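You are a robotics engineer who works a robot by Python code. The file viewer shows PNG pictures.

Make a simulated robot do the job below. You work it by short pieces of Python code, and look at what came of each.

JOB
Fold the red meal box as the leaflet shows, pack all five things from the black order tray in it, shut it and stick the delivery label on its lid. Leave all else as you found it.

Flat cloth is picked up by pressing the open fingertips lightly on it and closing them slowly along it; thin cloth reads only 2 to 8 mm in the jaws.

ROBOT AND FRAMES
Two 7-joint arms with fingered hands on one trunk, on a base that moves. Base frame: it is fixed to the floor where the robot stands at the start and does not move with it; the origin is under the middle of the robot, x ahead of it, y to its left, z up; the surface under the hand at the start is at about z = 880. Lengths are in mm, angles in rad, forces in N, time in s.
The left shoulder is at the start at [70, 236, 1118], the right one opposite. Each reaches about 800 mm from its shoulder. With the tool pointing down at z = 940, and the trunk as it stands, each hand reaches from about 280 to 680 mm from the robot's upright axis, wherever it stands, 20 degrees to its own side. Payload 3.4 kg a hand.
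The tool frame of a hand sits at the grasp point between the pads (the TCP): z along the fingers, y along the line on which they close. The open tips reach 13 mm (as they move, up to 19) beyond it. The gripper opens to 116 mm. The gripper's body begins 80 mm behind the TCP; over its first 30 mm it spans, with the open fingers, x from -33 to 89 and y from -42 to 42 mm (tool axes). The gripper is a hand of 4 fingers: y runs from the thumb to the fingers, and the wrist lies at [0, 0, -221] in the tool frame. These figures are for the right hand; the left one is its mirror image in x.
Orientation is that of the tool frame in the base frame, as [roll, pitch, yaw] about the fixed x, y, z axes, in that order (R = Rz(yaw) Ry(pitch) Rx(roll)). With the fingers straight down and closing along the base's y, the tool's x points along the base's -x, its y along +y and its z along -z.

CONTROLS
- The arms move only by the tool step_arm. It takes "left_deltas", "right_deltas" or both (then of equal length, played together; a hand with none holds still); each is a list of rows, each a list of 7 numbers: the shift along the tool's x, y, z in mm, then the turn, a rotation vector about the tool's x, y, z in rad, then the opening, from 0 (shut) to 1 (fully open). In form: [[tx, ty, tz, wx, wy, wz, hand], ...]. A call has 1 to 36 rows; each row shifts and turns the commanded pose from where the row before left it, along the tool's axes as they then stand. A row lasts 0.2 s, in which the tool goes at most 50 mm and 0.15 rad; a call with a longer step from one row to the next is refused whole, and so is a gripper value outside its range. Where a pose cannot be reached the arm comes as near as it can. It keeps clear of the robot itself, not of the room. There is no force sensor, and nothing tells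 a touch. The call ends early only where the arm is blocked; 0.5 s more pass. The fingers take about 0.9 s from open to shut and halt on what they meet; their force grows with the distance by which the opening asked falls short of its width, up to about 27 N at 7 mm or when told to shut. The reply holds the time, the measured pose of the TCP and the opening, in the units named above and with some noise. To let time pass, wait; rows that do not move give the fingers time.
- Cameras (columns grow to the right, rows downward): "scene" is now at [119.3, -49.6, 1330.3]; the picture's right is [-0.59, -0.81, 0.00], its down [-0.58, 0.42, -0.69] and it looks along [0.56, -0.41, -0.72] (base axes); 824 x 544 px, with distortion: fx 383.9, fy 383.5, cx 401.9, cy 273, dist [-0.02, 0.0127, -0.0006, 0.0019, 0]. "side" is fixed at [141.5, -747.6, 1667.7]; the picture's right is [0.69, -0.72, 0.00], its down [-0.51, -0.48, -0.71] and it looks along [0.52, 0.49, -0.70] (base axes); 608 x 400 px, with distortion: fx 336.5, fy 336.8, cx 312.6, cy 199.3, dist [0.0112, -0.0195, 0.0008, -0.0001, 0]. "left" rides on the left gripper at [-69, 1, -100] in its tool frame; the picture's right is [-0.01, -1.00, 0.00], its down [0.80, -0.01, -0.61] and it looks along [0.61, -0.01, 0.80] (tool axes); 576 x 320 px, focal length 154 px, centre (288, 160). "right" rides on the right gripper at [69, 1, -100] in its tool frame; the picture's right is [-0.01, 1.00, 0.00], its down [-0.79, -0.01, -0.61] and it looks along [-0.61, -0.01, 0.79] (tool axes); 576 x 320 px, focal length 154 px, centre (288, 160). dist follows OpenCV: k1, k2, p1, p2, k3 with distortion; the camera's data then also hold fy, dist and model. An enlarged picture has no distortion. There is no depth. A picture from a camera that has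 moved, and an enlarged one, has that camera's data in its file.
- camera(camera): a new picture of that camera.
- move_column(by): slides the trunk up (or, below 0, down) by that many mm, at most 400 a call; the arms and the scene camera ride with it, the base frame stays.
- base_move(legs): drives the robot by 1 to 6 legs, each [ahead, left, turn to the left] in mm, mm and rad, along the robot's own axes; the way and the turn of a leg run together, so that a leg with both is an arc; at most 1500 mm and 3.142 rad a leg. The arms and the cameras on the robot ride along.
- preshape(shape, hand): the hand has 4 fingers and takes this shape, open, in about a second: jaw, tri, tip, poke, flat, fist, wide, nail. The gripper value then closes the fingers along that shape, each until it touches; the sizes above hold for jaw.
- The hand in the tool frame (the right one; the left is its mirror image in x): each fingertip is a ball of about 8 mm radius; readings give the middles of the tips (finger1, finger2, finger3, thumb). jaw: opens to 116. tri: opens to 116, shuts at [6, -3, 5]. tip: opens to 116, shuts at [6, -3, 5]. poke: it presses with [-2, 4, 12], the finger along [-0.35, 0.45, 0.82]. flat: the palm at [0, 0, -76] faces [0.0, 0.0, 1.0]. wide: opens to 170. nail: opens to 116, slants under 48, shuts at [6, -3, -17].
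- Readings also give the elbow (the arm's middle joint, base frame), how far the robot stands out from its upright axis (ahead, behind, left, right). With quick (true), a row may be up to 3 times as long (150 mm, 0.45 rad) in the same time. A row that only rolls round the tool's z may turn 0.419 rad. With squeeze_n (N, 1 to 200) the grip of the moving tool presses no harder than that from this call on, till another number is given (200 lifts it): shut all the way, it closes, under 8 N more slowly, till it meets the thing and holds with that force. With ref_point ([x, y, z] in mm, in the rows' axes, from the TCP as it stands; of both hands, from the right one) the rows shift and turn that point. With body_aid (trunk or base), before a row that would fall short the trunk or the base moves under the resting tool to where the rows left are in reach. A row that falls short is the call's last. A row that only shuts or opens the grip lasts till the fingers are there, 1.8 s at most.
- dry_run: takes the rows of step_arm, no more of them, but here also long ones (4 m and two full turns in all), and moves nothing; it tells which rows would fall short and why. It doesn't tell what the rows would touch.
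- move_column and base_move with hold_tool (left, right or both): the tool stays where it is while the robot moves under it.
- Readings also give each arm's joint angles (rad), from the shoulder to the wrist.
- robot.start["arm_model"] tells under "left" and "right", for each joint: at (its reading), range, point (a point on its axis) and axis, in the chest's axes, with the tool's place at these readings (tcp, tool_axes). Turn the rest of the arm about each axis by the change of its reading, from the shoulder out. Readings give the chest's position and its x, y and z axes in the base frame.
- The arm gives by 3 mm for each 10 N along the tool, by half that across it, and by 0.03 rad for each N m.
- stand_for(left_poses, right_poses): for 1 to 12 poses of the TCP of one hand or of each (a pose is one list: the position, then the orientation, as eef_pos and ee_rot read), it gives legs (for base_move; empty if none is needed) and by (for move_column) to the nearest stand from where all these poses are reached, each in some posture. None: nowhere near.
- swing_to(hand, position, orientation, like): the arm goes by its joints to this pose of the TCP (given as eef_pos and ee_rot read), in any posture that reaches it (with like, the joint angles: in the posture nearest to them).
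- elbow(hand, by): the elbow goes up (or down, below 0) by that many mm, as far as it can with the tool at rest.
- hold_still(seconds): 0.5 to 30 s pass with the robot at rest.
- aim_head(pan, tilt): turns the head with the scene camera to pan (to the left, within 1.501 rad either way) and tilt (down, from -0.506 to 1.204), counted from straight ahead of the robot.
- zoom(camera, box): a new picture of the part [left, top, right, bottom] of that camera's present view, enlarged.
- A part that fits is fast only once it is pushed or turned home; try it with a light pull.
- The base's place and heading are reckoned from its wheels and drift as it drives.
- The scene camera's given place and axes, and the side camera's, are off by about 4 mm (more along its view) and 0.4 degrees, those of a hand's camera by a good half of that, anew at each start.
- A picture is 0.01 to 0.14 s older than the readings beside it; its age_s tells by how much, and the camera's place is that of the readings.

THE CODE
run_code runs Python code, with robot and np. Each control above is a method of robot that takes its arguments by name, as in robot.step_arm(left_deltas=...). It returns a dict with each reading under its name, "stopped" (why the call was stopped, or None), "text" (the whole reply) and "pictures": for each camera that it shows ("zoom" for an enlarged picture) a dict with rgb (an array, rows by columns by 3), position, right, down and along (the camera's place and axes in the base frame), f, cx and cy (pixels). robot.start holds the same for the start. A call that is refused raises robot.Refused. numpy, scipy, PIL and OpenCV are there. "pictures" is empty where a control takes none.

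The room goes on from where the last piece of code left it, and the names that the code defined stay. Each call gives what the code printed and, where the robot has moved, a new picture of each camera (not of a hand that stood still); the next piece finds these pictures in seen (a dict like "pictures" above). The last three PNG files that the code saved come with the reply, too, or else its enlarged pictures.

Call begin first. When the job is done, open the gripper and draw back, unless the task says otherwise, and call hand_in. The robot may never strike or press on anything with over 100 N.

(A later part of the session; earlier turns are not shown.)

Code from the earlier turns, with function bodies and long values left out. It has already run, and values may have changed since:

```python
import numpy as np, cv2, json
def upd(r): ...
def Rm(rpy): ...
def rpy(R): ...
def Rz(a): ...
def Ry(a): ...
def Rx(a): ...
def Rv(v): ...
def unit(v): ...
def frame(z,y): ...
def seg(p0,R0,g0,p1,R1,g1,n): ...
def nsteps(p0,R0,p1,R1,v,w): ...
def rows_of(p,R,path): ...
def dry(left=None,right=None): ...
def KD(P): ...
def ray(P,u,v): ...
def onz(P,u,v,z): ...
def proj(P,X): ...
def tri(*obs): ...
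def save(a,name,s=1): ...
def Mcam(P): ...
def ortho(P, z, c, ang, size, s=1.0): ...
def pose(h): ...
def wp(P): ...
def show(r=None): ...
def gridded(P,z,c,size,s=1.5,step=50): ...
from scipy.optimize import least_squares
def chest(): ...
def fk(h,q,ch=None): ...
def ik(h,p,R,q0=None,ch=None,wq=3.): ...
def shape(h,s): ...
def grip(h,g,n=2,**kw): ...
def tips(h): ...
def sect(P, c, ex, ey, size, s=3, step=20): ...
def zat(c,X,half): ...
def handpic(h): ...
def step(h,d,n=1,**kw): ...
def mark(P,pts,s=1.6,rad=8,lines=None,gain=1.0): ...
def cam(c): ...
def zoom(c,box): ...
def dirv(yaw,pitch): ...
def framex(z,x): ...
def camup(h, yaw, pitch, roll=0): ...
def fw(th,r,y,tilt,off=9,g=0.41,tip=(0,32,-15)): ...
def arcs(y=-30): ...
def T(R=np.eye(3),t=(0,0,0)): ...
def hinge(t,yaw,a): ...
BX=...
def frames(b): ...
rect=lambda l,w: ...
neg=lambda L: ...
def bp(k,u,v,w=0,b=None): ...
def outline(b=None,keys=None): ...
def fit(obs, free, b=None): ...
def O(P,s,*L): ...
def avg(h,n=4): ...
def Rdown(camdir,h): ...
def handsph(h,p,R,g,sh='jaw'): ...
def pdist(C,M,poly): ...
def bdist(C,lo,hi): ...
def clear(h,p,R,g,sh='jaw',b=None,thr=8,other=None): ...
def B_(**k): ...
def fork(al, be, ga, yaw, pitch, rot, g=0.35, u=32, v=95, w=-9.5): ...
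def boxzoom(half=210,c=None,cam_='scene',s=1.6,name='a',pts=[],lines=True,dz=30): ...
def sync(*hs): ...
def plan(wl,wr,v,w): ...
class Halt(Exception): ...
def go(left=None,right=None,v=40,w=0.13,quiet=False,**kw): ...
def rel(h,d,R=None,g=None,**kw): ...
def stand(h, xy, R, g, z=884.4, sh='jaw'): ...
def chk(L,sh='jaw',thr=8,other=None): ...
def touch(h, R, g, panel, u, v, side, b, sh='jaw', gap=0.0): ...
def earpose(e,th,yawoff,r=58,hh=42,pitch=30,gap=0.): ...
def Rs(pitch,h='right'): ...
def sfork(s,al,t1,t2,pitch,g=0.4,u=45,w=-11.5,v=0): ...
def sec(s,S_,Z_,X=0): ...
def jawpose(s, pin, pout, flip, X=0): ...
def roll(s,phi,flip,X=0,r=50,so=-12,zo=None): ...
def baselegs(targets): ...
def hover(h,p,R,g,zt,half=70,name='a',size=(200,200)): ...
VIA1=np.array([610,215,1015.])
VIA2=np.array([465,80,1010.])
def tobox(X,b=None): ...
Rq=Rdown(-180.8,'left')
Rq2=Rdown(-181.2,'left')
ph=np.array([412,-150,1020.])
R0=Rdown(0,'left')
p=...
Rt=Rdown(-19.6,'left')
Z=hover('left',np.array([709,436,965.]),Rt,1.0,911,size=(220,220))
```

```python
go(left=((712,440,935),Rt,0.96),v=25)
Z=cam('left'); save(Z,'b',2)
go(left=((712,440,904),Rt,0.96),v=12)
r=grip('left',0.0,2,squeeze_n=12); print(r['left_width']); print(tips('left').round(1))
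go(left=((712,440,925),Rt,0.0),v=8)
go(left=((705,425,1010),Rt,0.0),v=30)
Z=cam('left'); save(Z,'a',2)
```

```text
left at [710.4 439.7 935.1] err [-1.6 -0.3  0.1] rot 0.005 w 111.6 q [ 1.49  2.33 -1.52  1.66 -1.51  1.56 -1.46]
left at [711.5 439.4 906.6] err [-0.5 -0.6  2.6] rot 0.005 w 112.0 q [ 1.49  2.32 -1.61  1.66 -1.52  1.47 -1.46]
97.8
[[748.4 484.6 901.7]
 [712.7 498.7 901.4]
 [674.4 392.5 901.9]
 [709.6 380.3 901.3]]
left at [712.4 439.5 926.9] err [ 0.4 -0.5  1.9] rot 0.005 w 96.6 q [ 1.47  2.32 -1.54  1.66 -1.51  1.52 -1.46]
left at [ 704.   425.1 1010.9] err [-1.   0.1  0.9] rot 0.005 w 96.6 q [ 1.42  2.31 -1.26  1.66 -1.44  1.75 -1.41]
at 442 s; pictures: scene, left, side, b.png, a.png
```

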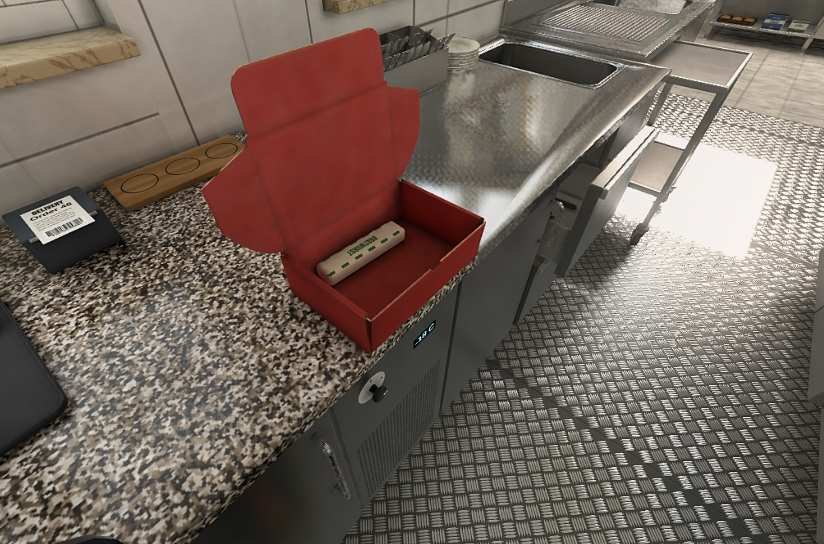

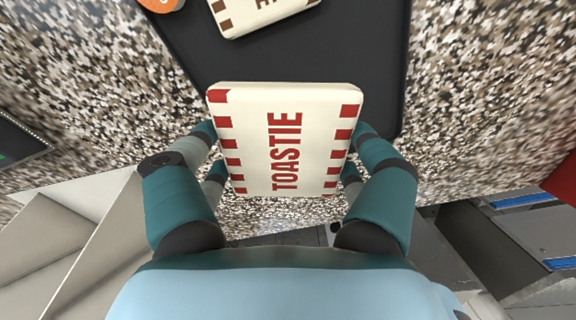

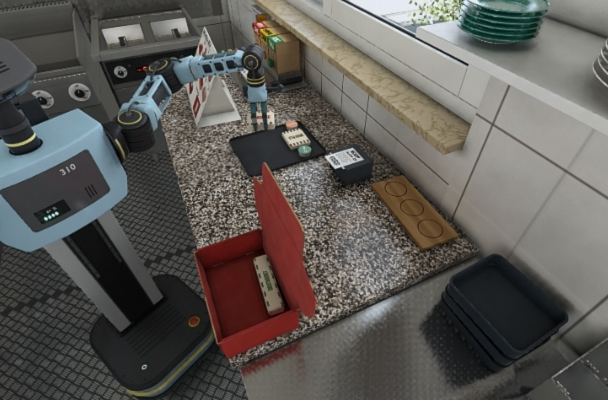

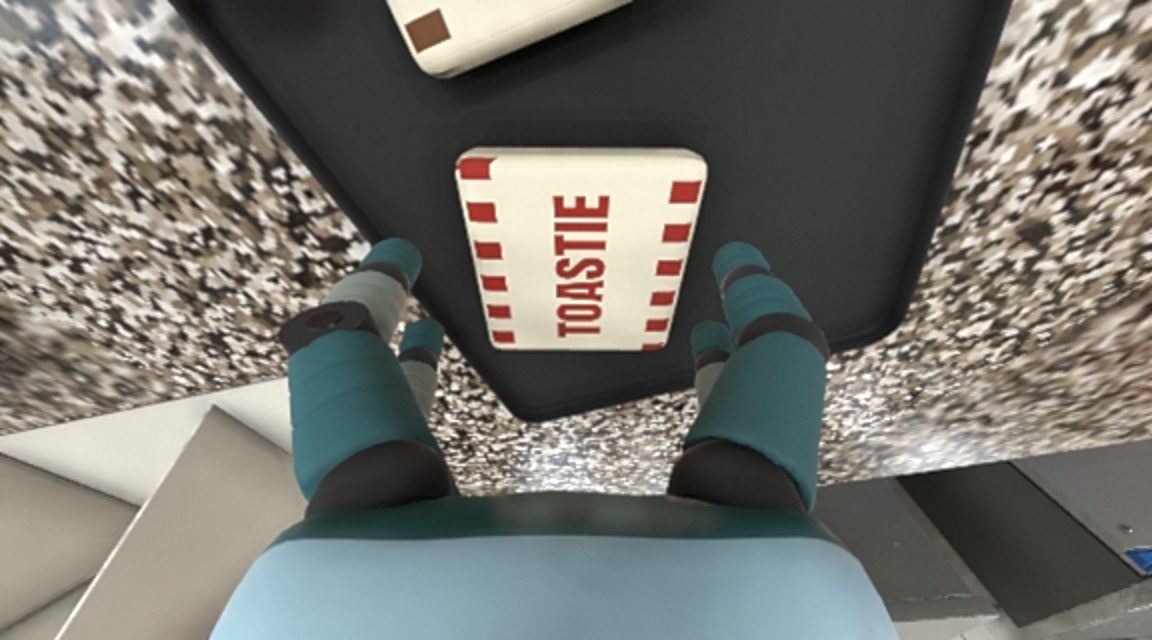

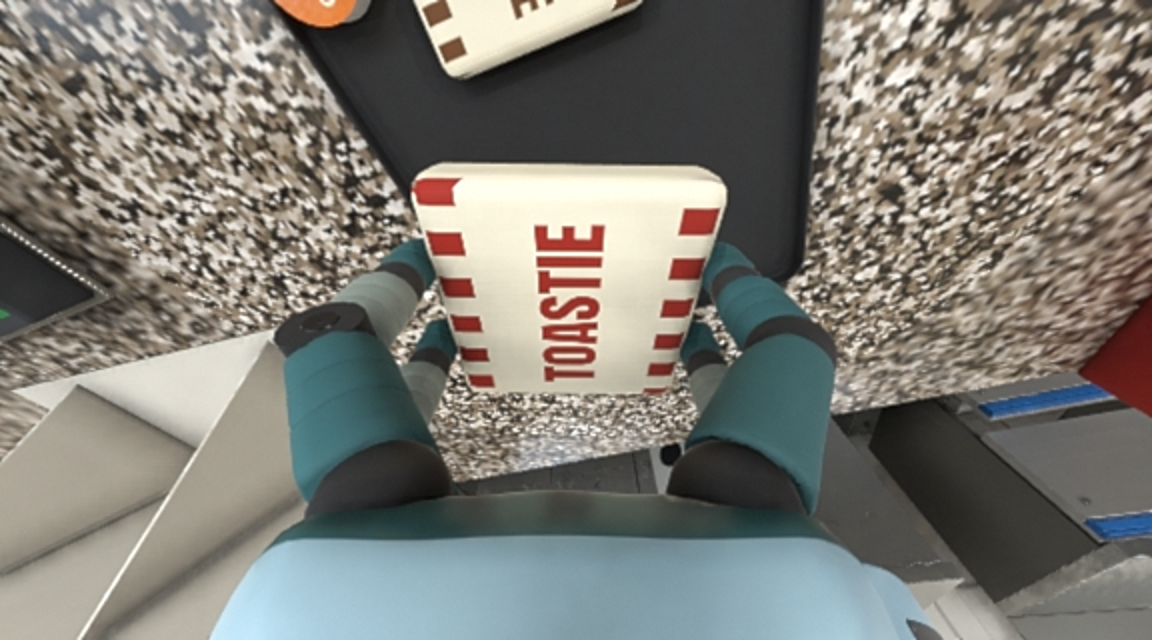

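```python
R0=Rdown(-2.5,'left')
for Y in (42,36,30):
    for z in (906,940):
        p=bp('base',-15,Y,0); p[2]=z; print(Y,z,p.round(1),clear('left',p,R0,0.93,thr=15))
go(left=[((610,215,1015),R0,0.0),((430,70,1015),R0,0.0),((418,-60,1015),R0,0.0)],v=40)
p=bp('base',-15,36,0); p[2]=1000; p[0]+=2
go(left=(p,R0,0.0),v=25)
Z=cam('left'); save(mark(Z,[],2.2,lines=outline(BX,['base','sL','sR','tL','tR'])),'a')
ZS=boxzoom(170,cam_='side',name='c',lines=False)
ZA=boxzoom(160,name='b')
```

```text
42 906 [ 422.5 -130.4  906. ] base:tip++ 9, lid:cam 15, iL:tip++ 13, granite:tip++ 11
42 940 [ 422.5 -130.4  940. ] iL:tip++ 13
36 906 [ 422.4 -136.4  906. ] base:tip++ 9, lid:cam 15, granite:tip++ 11
36 940 [ 422.4 -136.4  940. ] 
30 906 [ 422.3 -142.4  906. ] base:tip++ 9, lid:cam 15, granite:tip++ 11
30 940 [ 422.3 -142.4  940. ] 
left at [ 414.8  -59.  1014.2] err [-3.2  1.  -0.8] rot 0.006 w 96.5 q [ 1.58  0.85 -1.31  1.87 -1.49  1.82  0.54]
left at [ 421.2 -134.3 1000.5] err [-3.2  2.1  0.5] rot 0.007 w 96.5 q [ 1.58  0.61 -1.36  1.51 -1.58  1.78  0.4 ]
at 448 s; pictures: scene, left, side, a.png, c.png, b.png
```

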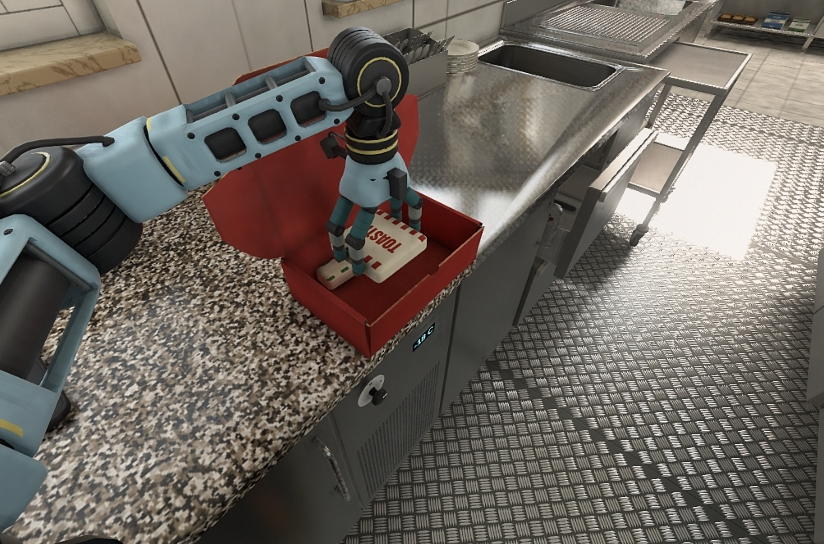

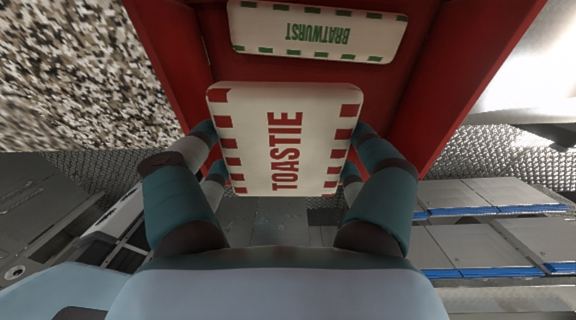

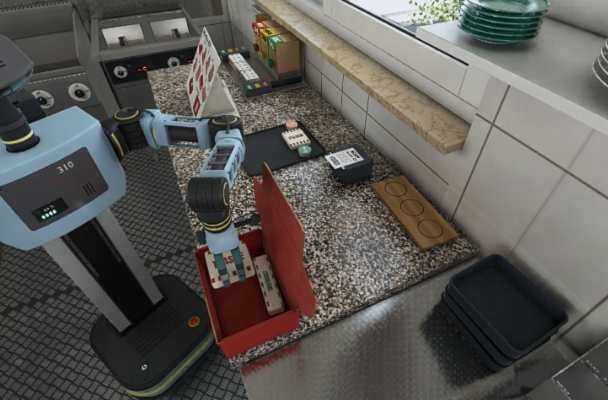

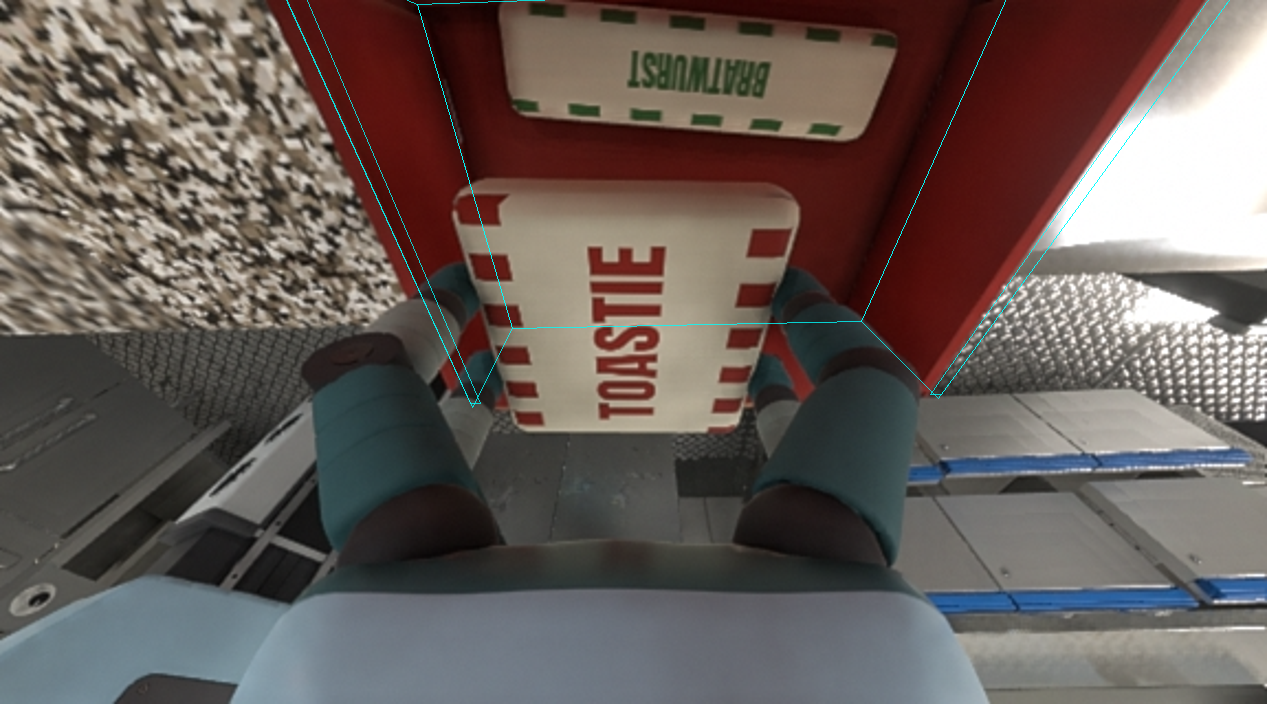

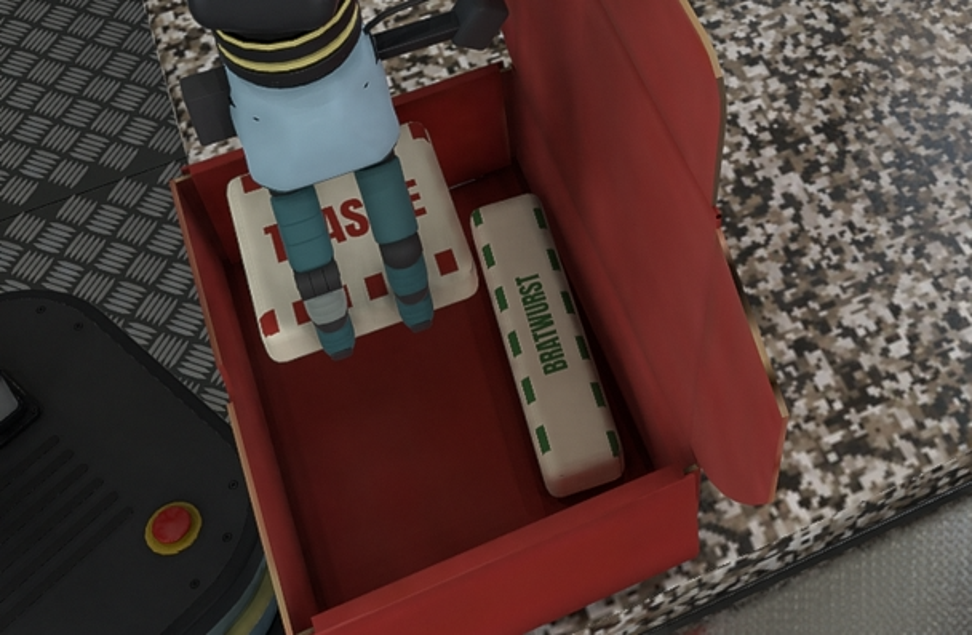

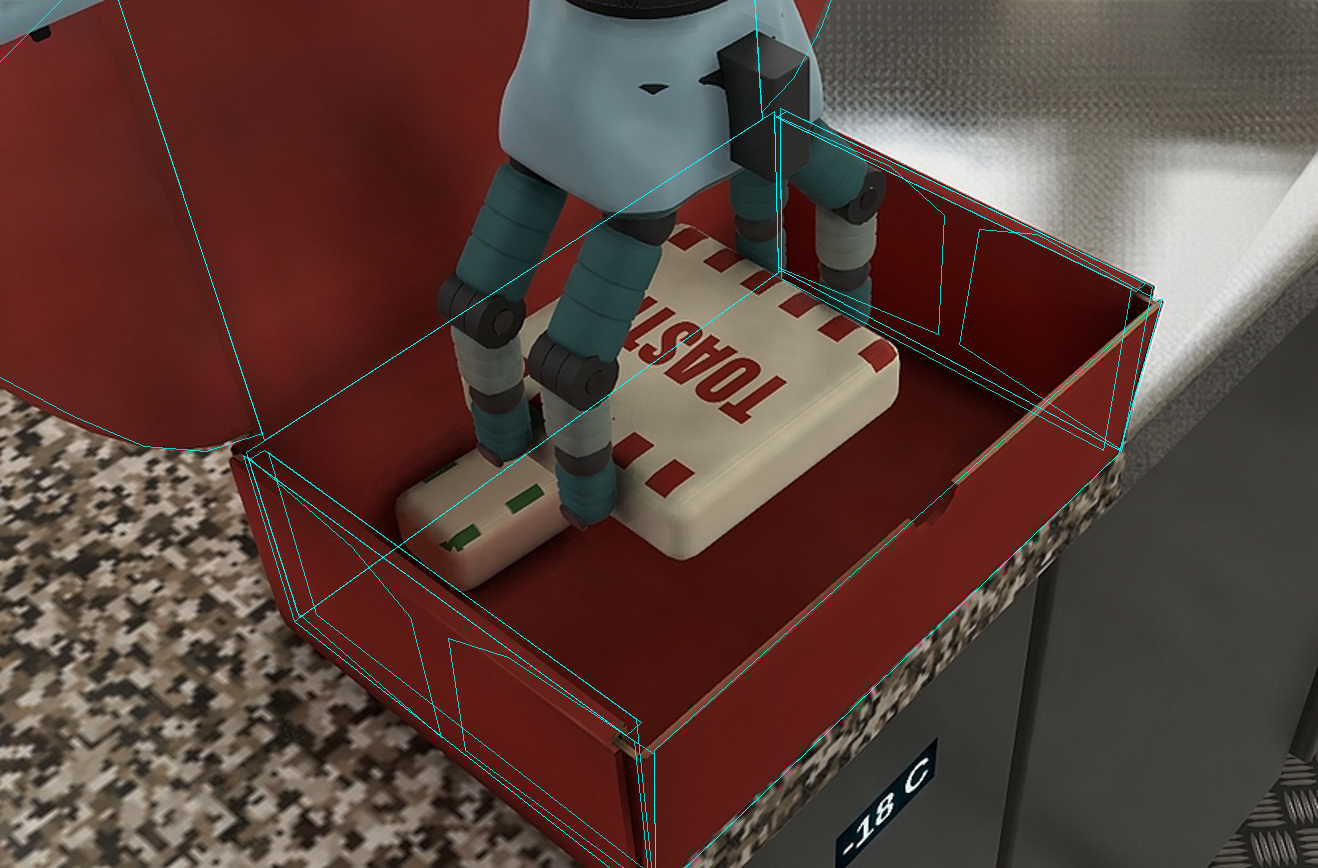

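```python
BX['y']=-170.5
def pz(P,s,u,v,z): return onz(P,(u+.5)/s-.5,(v+.5)/s-.5,z)
print('brat',[pz(Z,2.2,u,v,912).round(1) for u,v in [(520,113),(845,141)]])
print('toast',[pz(Z,2.2,u,v,1001).round(1) for u,v in [(460,197),(795,205),(515,432),(735,433)]])
go(left=((422,-134,945),R0,0.0),v=20)
Z=cam('left'); save(gridded(Z,912,[450,-140],(240,160),4,20),'a')
ZS=boxzoom(130,cam_='side',name='c',lines=False)
```

```text
brat [array([485.5, -85.5, 912. ]), array([ 468.4, -237.7,  912. ])]
toast [array([ 469.7,  -88.8, 1001. ]), array([ 463.9, -181.9, 1001. ]), array([ 370.5,  -78.8, 1001. ]), array([ 365.6, -178.9, 1001. ])]
left at [ 421.1 -132.7  946.7] err [-0.9  1.3  1.7] rot 0.005 w 96.5 q [ 1.49  0.64 -1.4   1.55 -1.64  1.69  0.41]
at 449 s; pictures: scene, left, side, a.png, c.png
```

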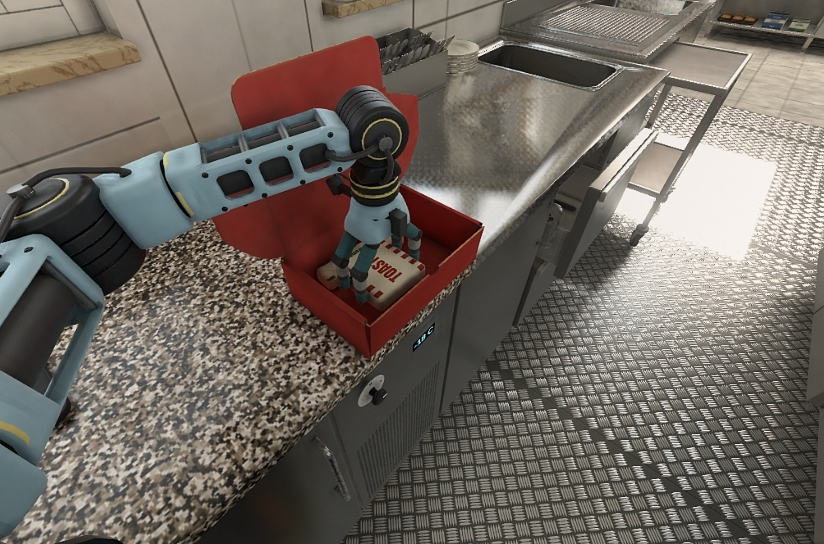

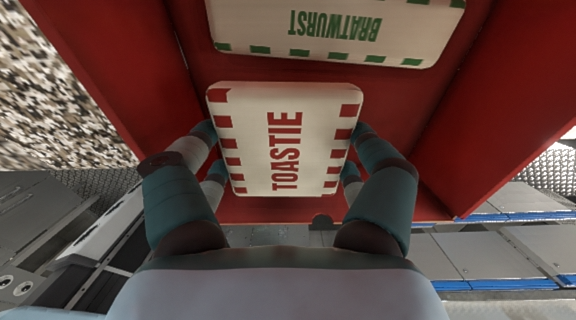

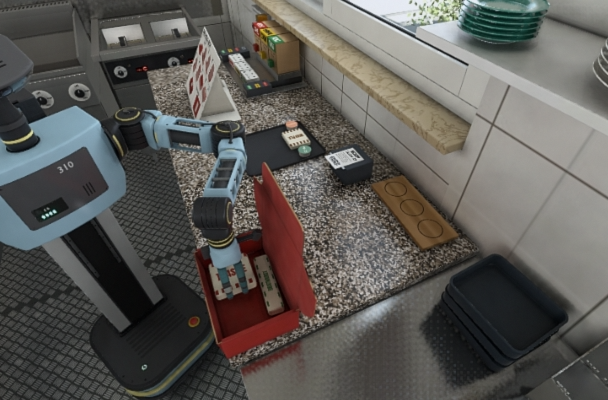

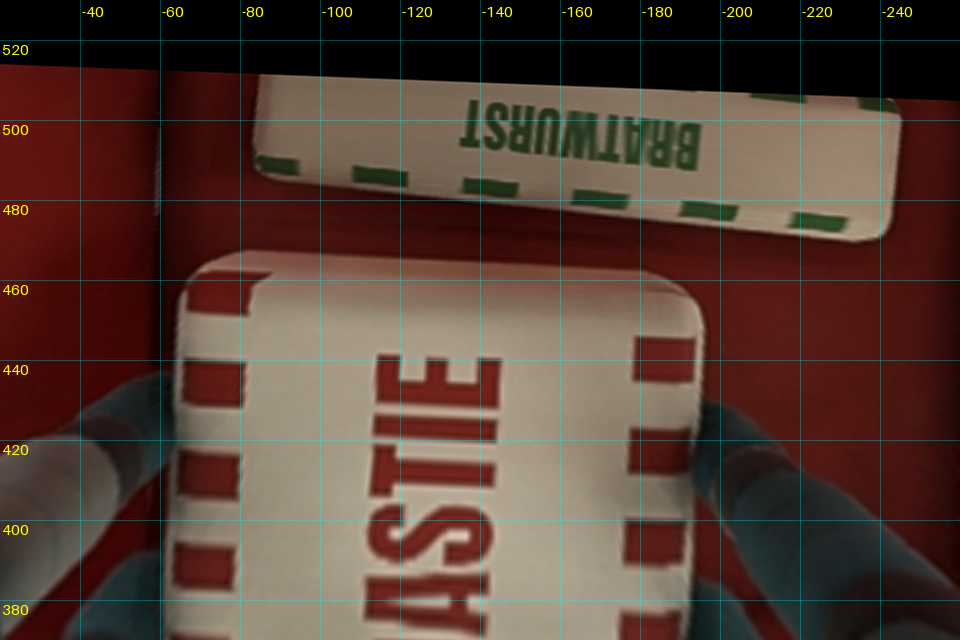

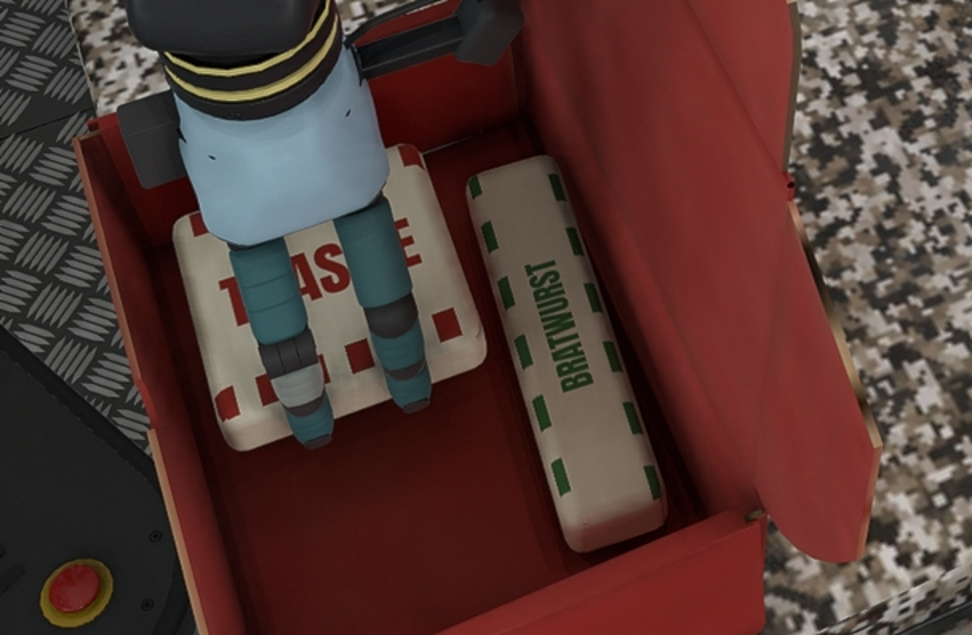

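```python
go(left=((423,-132,915),R0,0.0),v=15)
go(left=((423,-132,904),R0,0.0),v=5)
r=grip('left',0.95,3); print(r['left_width'])
go(left=((421,-132,1012),R0,0.95),v=25)
Z=cam('left'); save(gridded(Z,911,[BX['x'],BX['y']],(320,240),3,20),'a')
ZA=boxzoom(160,name='b')
```

```text
left at [ 421.6 -131.5  916. ] err [-1.4  0.5  1. ] rot 0.005 w 96.5 q [ 1.44  0.65 -1.43  1.56 -1.68  1.63  0.41]
left at [ 419.9 -132.5  904.6] err [-3.1 -0.5  0.6] rot 0.006 w 96.5 q [ 1.42  0.65 -1.44  1.56 -1.7   1.61  0.41]
111.1
left at [ 417.4 -131.1 1012.6] err [-3.6  0.9  0.6] rot 0.006 w 111.2 q [ 1.59  0.62 -1.34  1.52 -1.57  1.81  0.42]
at 454 s; pictures: scene, left, side, a.png, b.png
```

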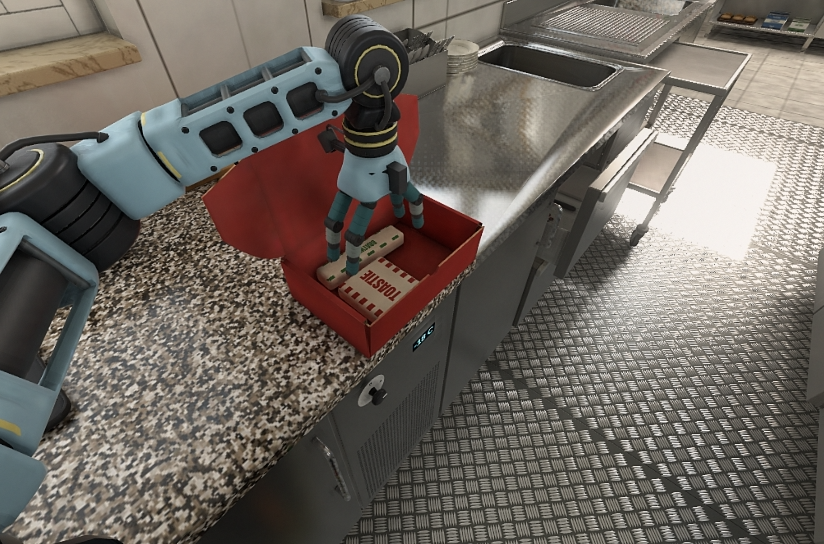

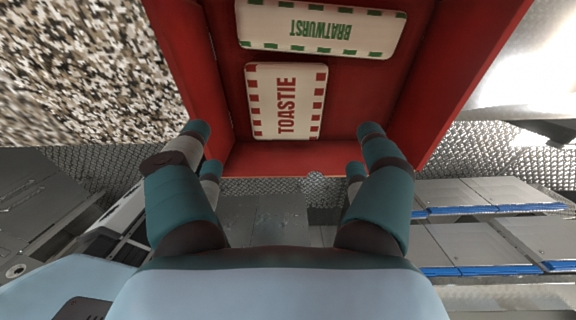

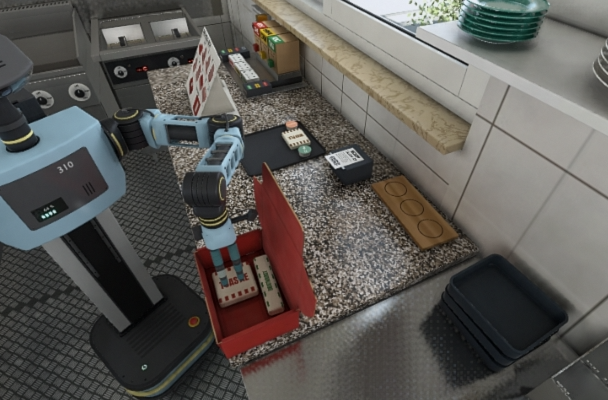

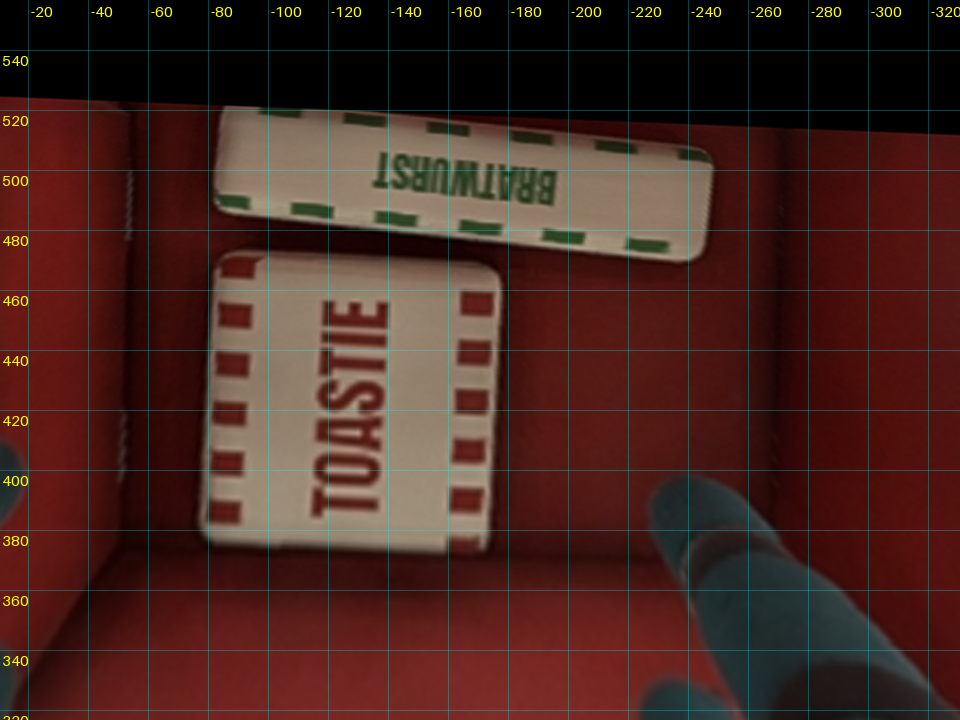

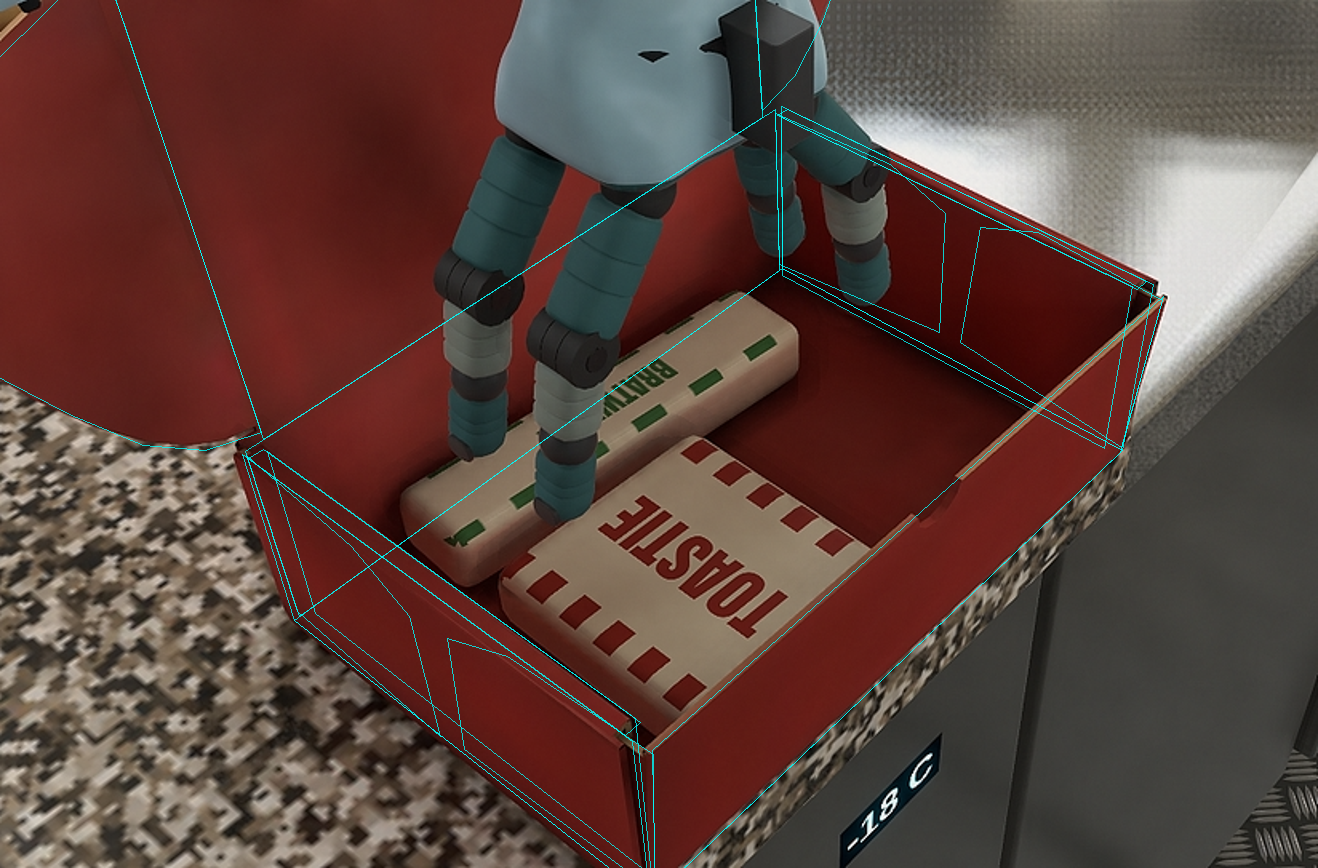

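```python
Rh=Rdown(-90,'left')
q=None
for p,R in [((430,70,1015),R0),((610,215,1015),Rdown(-45,'left')),((825,318,1000),Rh),((825,318,904),Rh)]:
    q,e=ik('left',np.array(p,float),R,q); print(p,q.round(2),round(e,1),clear('left',np.array(p,float),R,0.7,thr=20))
go(left=[((418,-60,1015),R0,0.8),((430,70,1015),R0,0.7),((610,215,1015),Rdown(-45,'left'),0.7),((815,318,1000),Rh,0.7)],v=45)
Z=hover('left',np.array([826,320,955.]),Rh,0.7,907,size=(200,200))
```

```text
(430, 70, 1015) [ 1.59  1.3  -1.26  2.32 -1.34  1.8   0.56] 0.1 
(610, 215, 1015) [ 1.64  1.95 -1.33  2.11 -1.43  1.84 -1.05] 0.1 
(825, 318, 1000) [ 1.58  1.67 -1.31  1.03 -1.71  1.8  -2.67] 0.2 
(825, 318, 904) [ 1.46  1.71 -1.57  1.07 -1.5   1.48 -2.66] 0.0 granite:tip++ 9
left at [ 815.6  319.  1000.3] err [0.6 1.  0.3] rot 0.003 w 82.3 q [ 1.4   1.73 -1.17  1.11 -1.64  1.78 -2.64]
left at [825.3 320.6 955.5] err [-0.7  0.6  0.5] rot 0.003 w 82.3 q [ 1.33  1.72 -1.28  1.06 -1.57  1.64 -2.67]
at 460 s; pictures: scene, left, side, a.png
```

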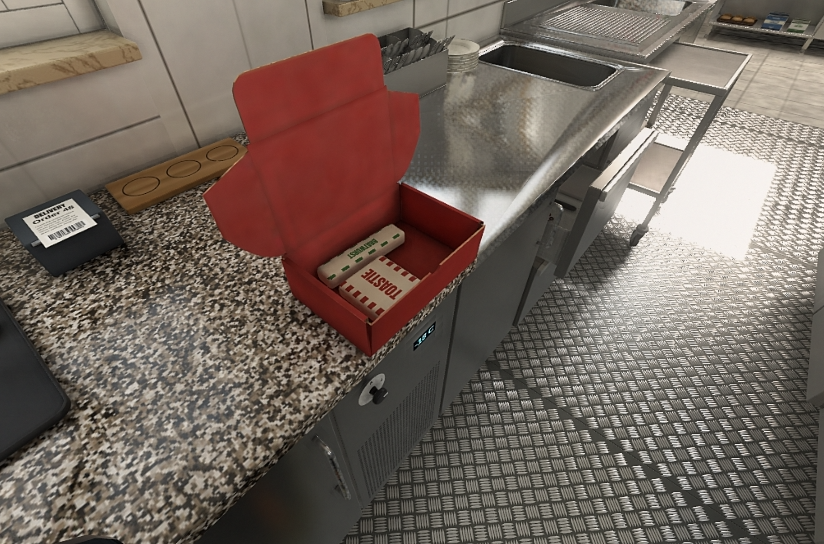

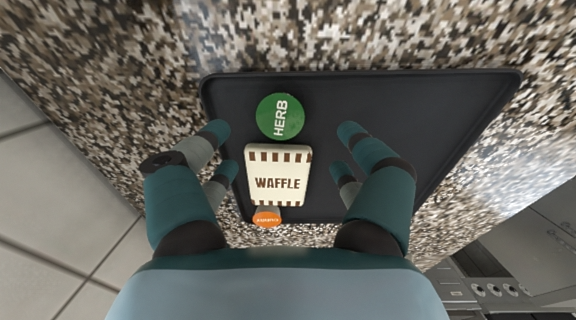

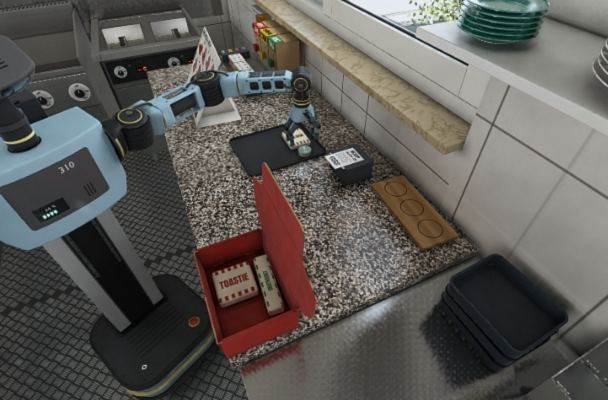

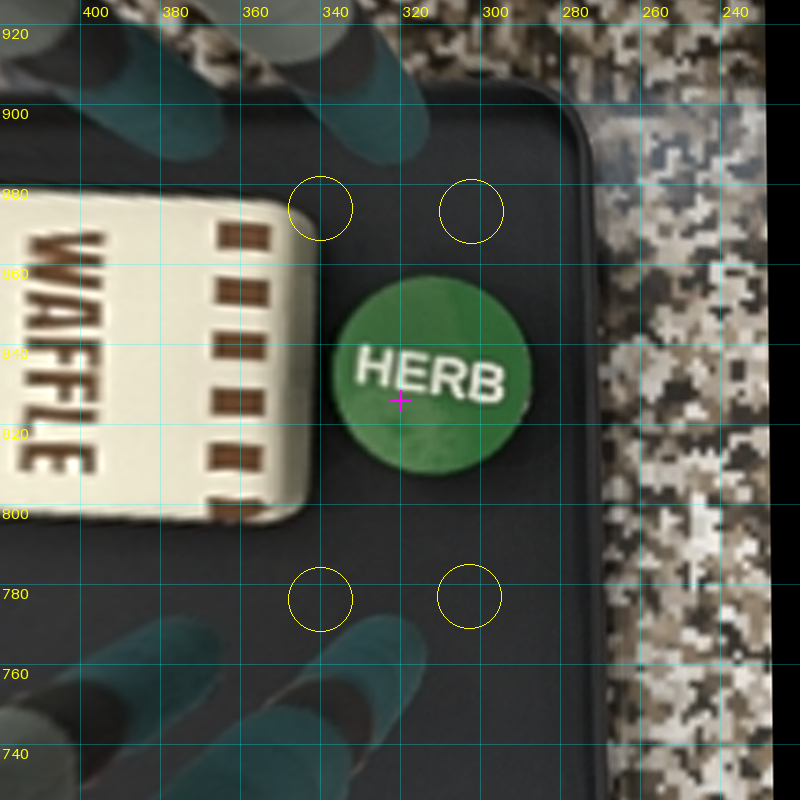

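```python
def blob(P,kind):
    a=P['rgb'].astype(float); r,g,b=a[...,0],a[...,1],a[...,2]
    m=((g>r*1.25)&(g>b*1.25)&(g>60)) if kind=='green' else ((r>170)&(g>70)&(g<r*0.72)&(b<g*0.75))
    m=cv2.morphologyEx(m.astype(np.uint8),cv2.MORPH_CLOSE,np.ones((3,3)))
    cs,_=cv2.findContours(m,cv2.RETR_EXTERNAL,cv2.CHAIN_APPROX_NONE); c=max(cs,key=cv2.contourArea); return cv2.convexHull(c)[:,0].astype(float)
def circ(P,H,z):
    X=np.array([onz(P,u,v,z)[:2] for u,v in H]); s=least_squares(lambda c:np.linalg.norm(X-c[:2],axis=1)-c[2],np.r_[X.mean(0),24],loss='soft_l1'); return s.x.round(1)
Z1=Z
Z2=hover('left',np.array([831,345,935.]),Rh,0.55,907,size=(200,200))
for z in (900,904,908,912): print(z,circ(Z1,blob(Z1,'green'),z),circ(Z2,blob(Z2,'green'),z))
Z3=hover('left',np.array([831,300,935.]),Rh,0.55,907,size=(200,200))
for z in (900,904,908,912): print(z,circ(Z3,blob(Z3,'green'),z))
```

```text
left at [829.1 345.4 935.8] err [-1.9  0.4  0.8] rot 0.002 w 61.2 q [ 1.3   1.75 -1.34  1.02 -1.51  1.56 -2.74]
900 [832.7 315.   25.9] [832.9 315.4  25.8]
904 [832.5 313.4  25.2] [832.8 314.2  25.1]
908 [832.3 311.8  24.5] [832.8 313.1  24.3]
912 [832.1 310.1  23.9] [832.7 312.   23.5]
left at [830.  300.6 935.1] err [-1.   0.6  0.1] rot 0.002 w 63.8 q [ 1.29  1.67 -1.3   1.04 -1.54  1.58 -2.64]
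900 [834.1 316.9  25.8]
904 [834.  314.4  25.1]
908 [833.9 311.9  24.3]
912 [833.8 309.4  23.5]
at 462 s; pictures: scene, left, side, a.png
```

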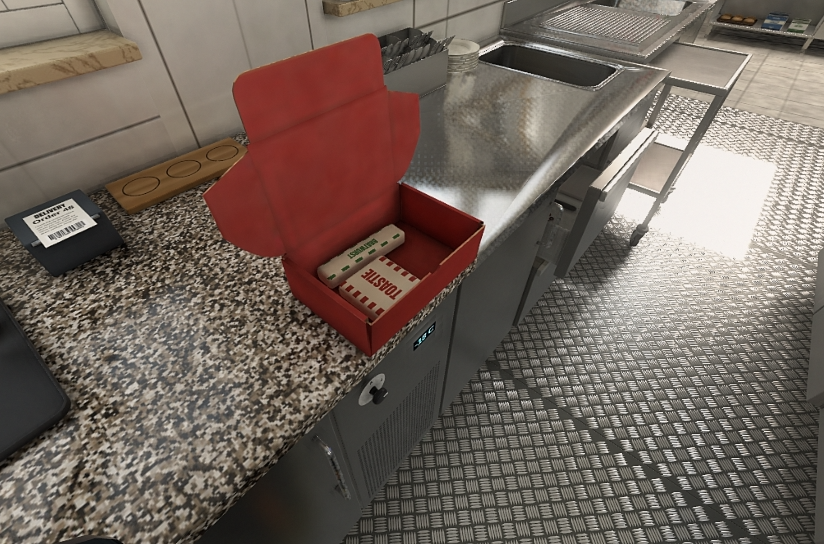

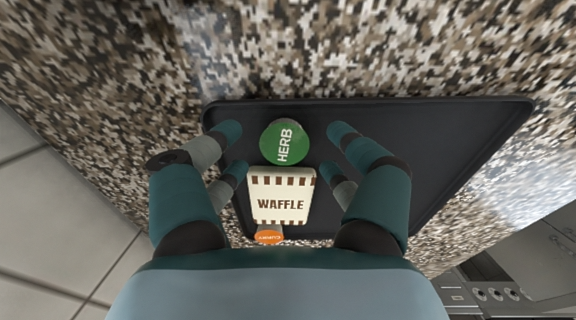

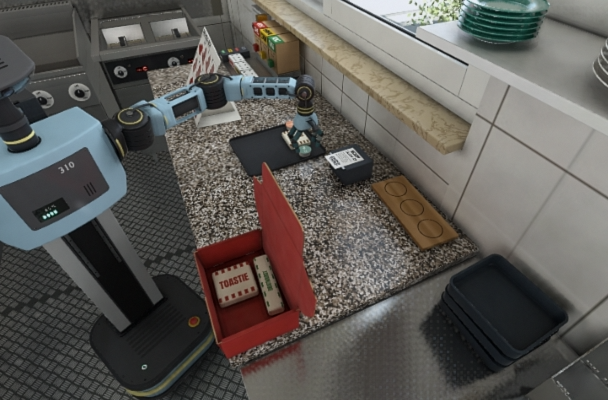

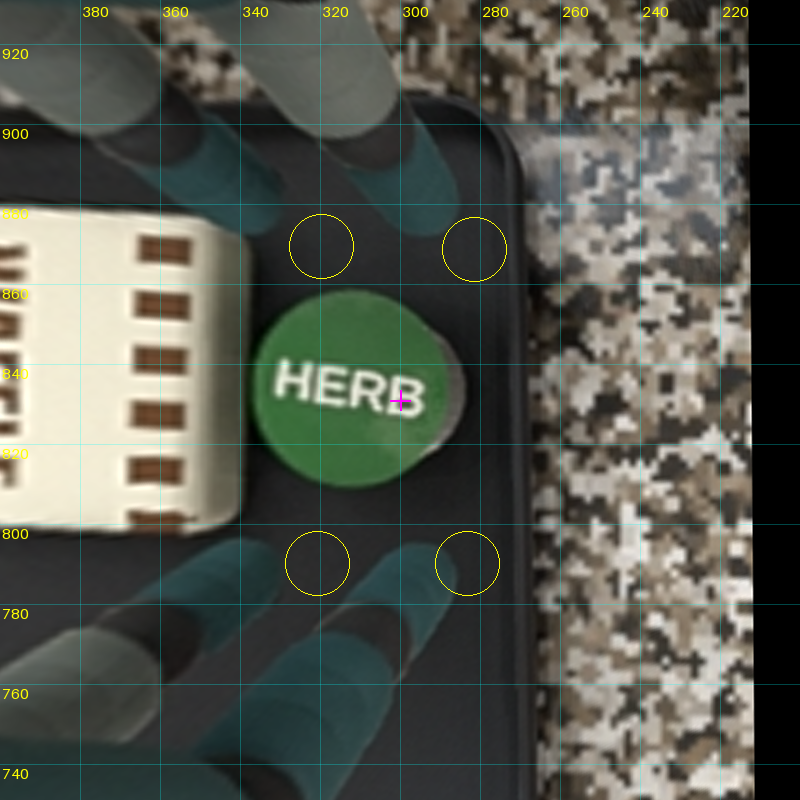

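```python
go(left=((831.5,313.5,930),Rh,0.55),v=15)
go(left=((831.5,313.5,901),Rh,0.55),v=10)
Z=cam('left'); save(Z,'b',2)
r=grip('left',0.0,2,squeeze_n=6); print(r['left_width']); print(tips('left').round(1))
go(left=((831.5,313.5,925),Rh,0.0),v=8)
go(left=((815,313,1005),Rh,0.0),v=30)
Z=cam('left'); save(Z,'a',2)
```

```text
left at [830.2 313.6 930.5] err [-1.3  0.1  0.5] rot 0.006 w 63.8 q [ 1.28  1.69 -1.32  1.03 -1.52  1.56 -2.67]
left at [829.6 314.8 901.2] err [-1.9  1.3  0.2] rot 0.003 w 64.0 q [ 1.23  1.68 -1.38  1.02 -1.46  1.46 -2.68]
28.4
[[854.3 294.1 894.6]
 [854.4 332.  895.6]
 [810.1 331.6 893.9]
 [811.2 294.2 895.3]]
left at [831.6 313.4 925.6] err [ 0.1 -0.1  0.6] rot 0.002 w 28.4 q [ 1.25  1.69 -1.32  1.03 -1.5   1.54 -2.67]
left at [ 814.2  312.6 1005.7] err [-0.8 -0.4  0.7] rot 0.002 w 27.1 q [ 1.31  1.73 -1.09  1.12 -1.63  1.78 -2.62]
at 468 s; pictures: scene, left, side, b.png, a.png
```

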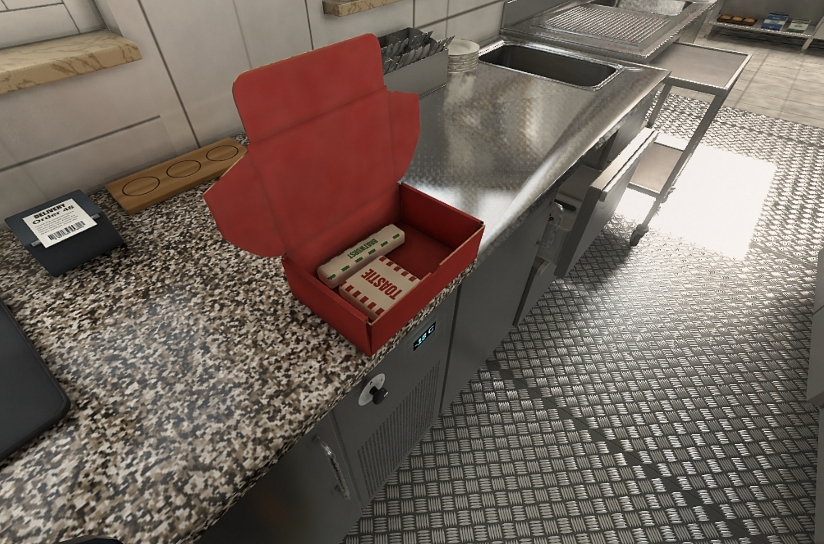

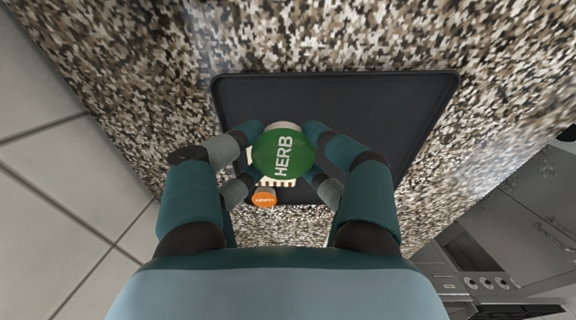

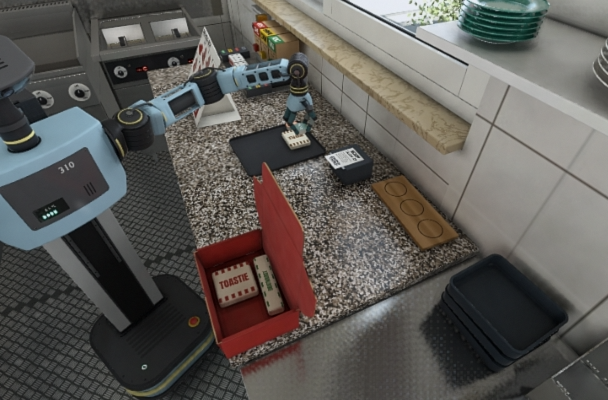

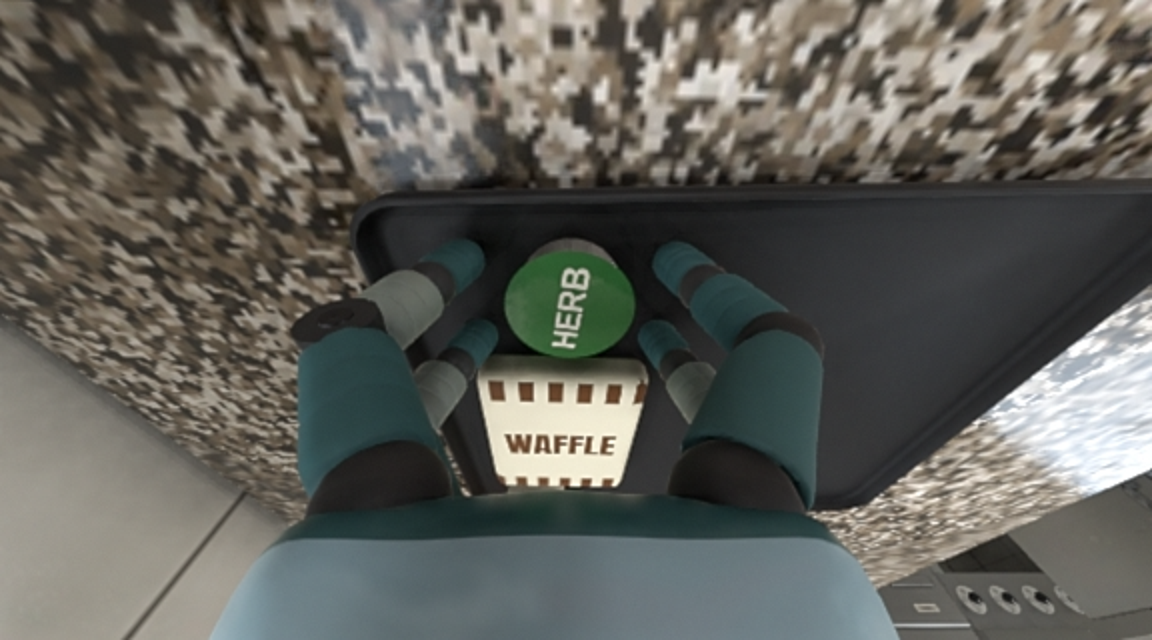

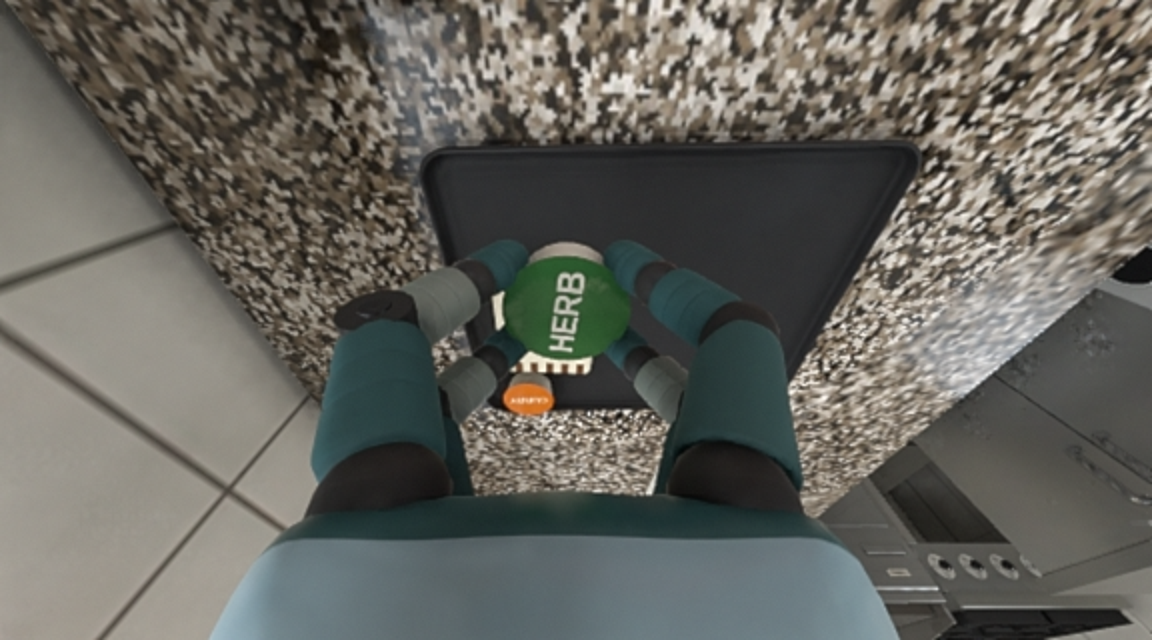

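```python
Rc=Rdown(-176,'left')
path=[((610,215,1015),Rdown(-100,'left'),0.0),((430,70,1015),Rdown(-140,'left'),0.0),((420,-80,1012),Rdown(-170,'left'),0.0),((443,-221,1000),Rc,0.0)]
q=None
for p,R,g in path+[((445,-221,900),Rc,0)]:
    q,e=ik('left',np.array(p,float),R,q); print(p,q.round(2),round(e,1),clear('left',np.array(p,float),R,0.38,thr=20))
r_=dry(left=path+[((445,-221,900),Rc,0)])
if 'every row' in r_['text']:
    go(left=path,v=40)
    go(left=((444,-221,950),Rc,0.0),v=20)
    Z=cam('left'); save(gridded(Z,908,[440,-220],(240,200),4,20),'a')
    ZA=boxzoom(160,name='b')
```

```text
(610, 215, 1015) [ 1.37  1.98 -1.12  2.1  -1.37  1.76 -2.03] 0.1 
(430, 70, 1015) [ 1.48  1.28 -1.14  2.31 -1.35  1.84 -1.83] 0.0 
(420, -80, 1012) [ 1.54  0.76 -1.27  1.74 -1.54  1.85 -2.43] 0.1 
(443, -221, 1000) [ 1.63  0.24 -1.38  0.81 -1.67  1.76 -2.95] 0.2 
(445, -221, 900) [ 1.46  0.27 -1.43  0.85 -1.72  1.59 -2.94] 0.0 base:tip++ 3, iR:fin-+ 16, granite:tip++ 5
every row is in reach
left fingertips at the last pose, as now bent (base frame): [[321.0, -370.0, 896.0], [358.0, -380.0, 897.0], [369.0, -339.0, 896.0], [332.0, -329.0, 896.0]]
left at [ 442.1 -219.3 1000.1] err [-0.9  1.7  0.1] rot 0.004 w 27.7 q [ 1.65  0.28 -1.44  0.88 -1.61  1.73 -2.92]
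left at [ 441.7 -219.2  951.2] err [-2.3  1.8  1.2] rot 0.003 w 28.5 q [ 1.57  0.31 -1.47  0.93 -1.64  1.65 -2.9 ]
at 475 s; pictures: scene, left, side, a.png, b.png
```

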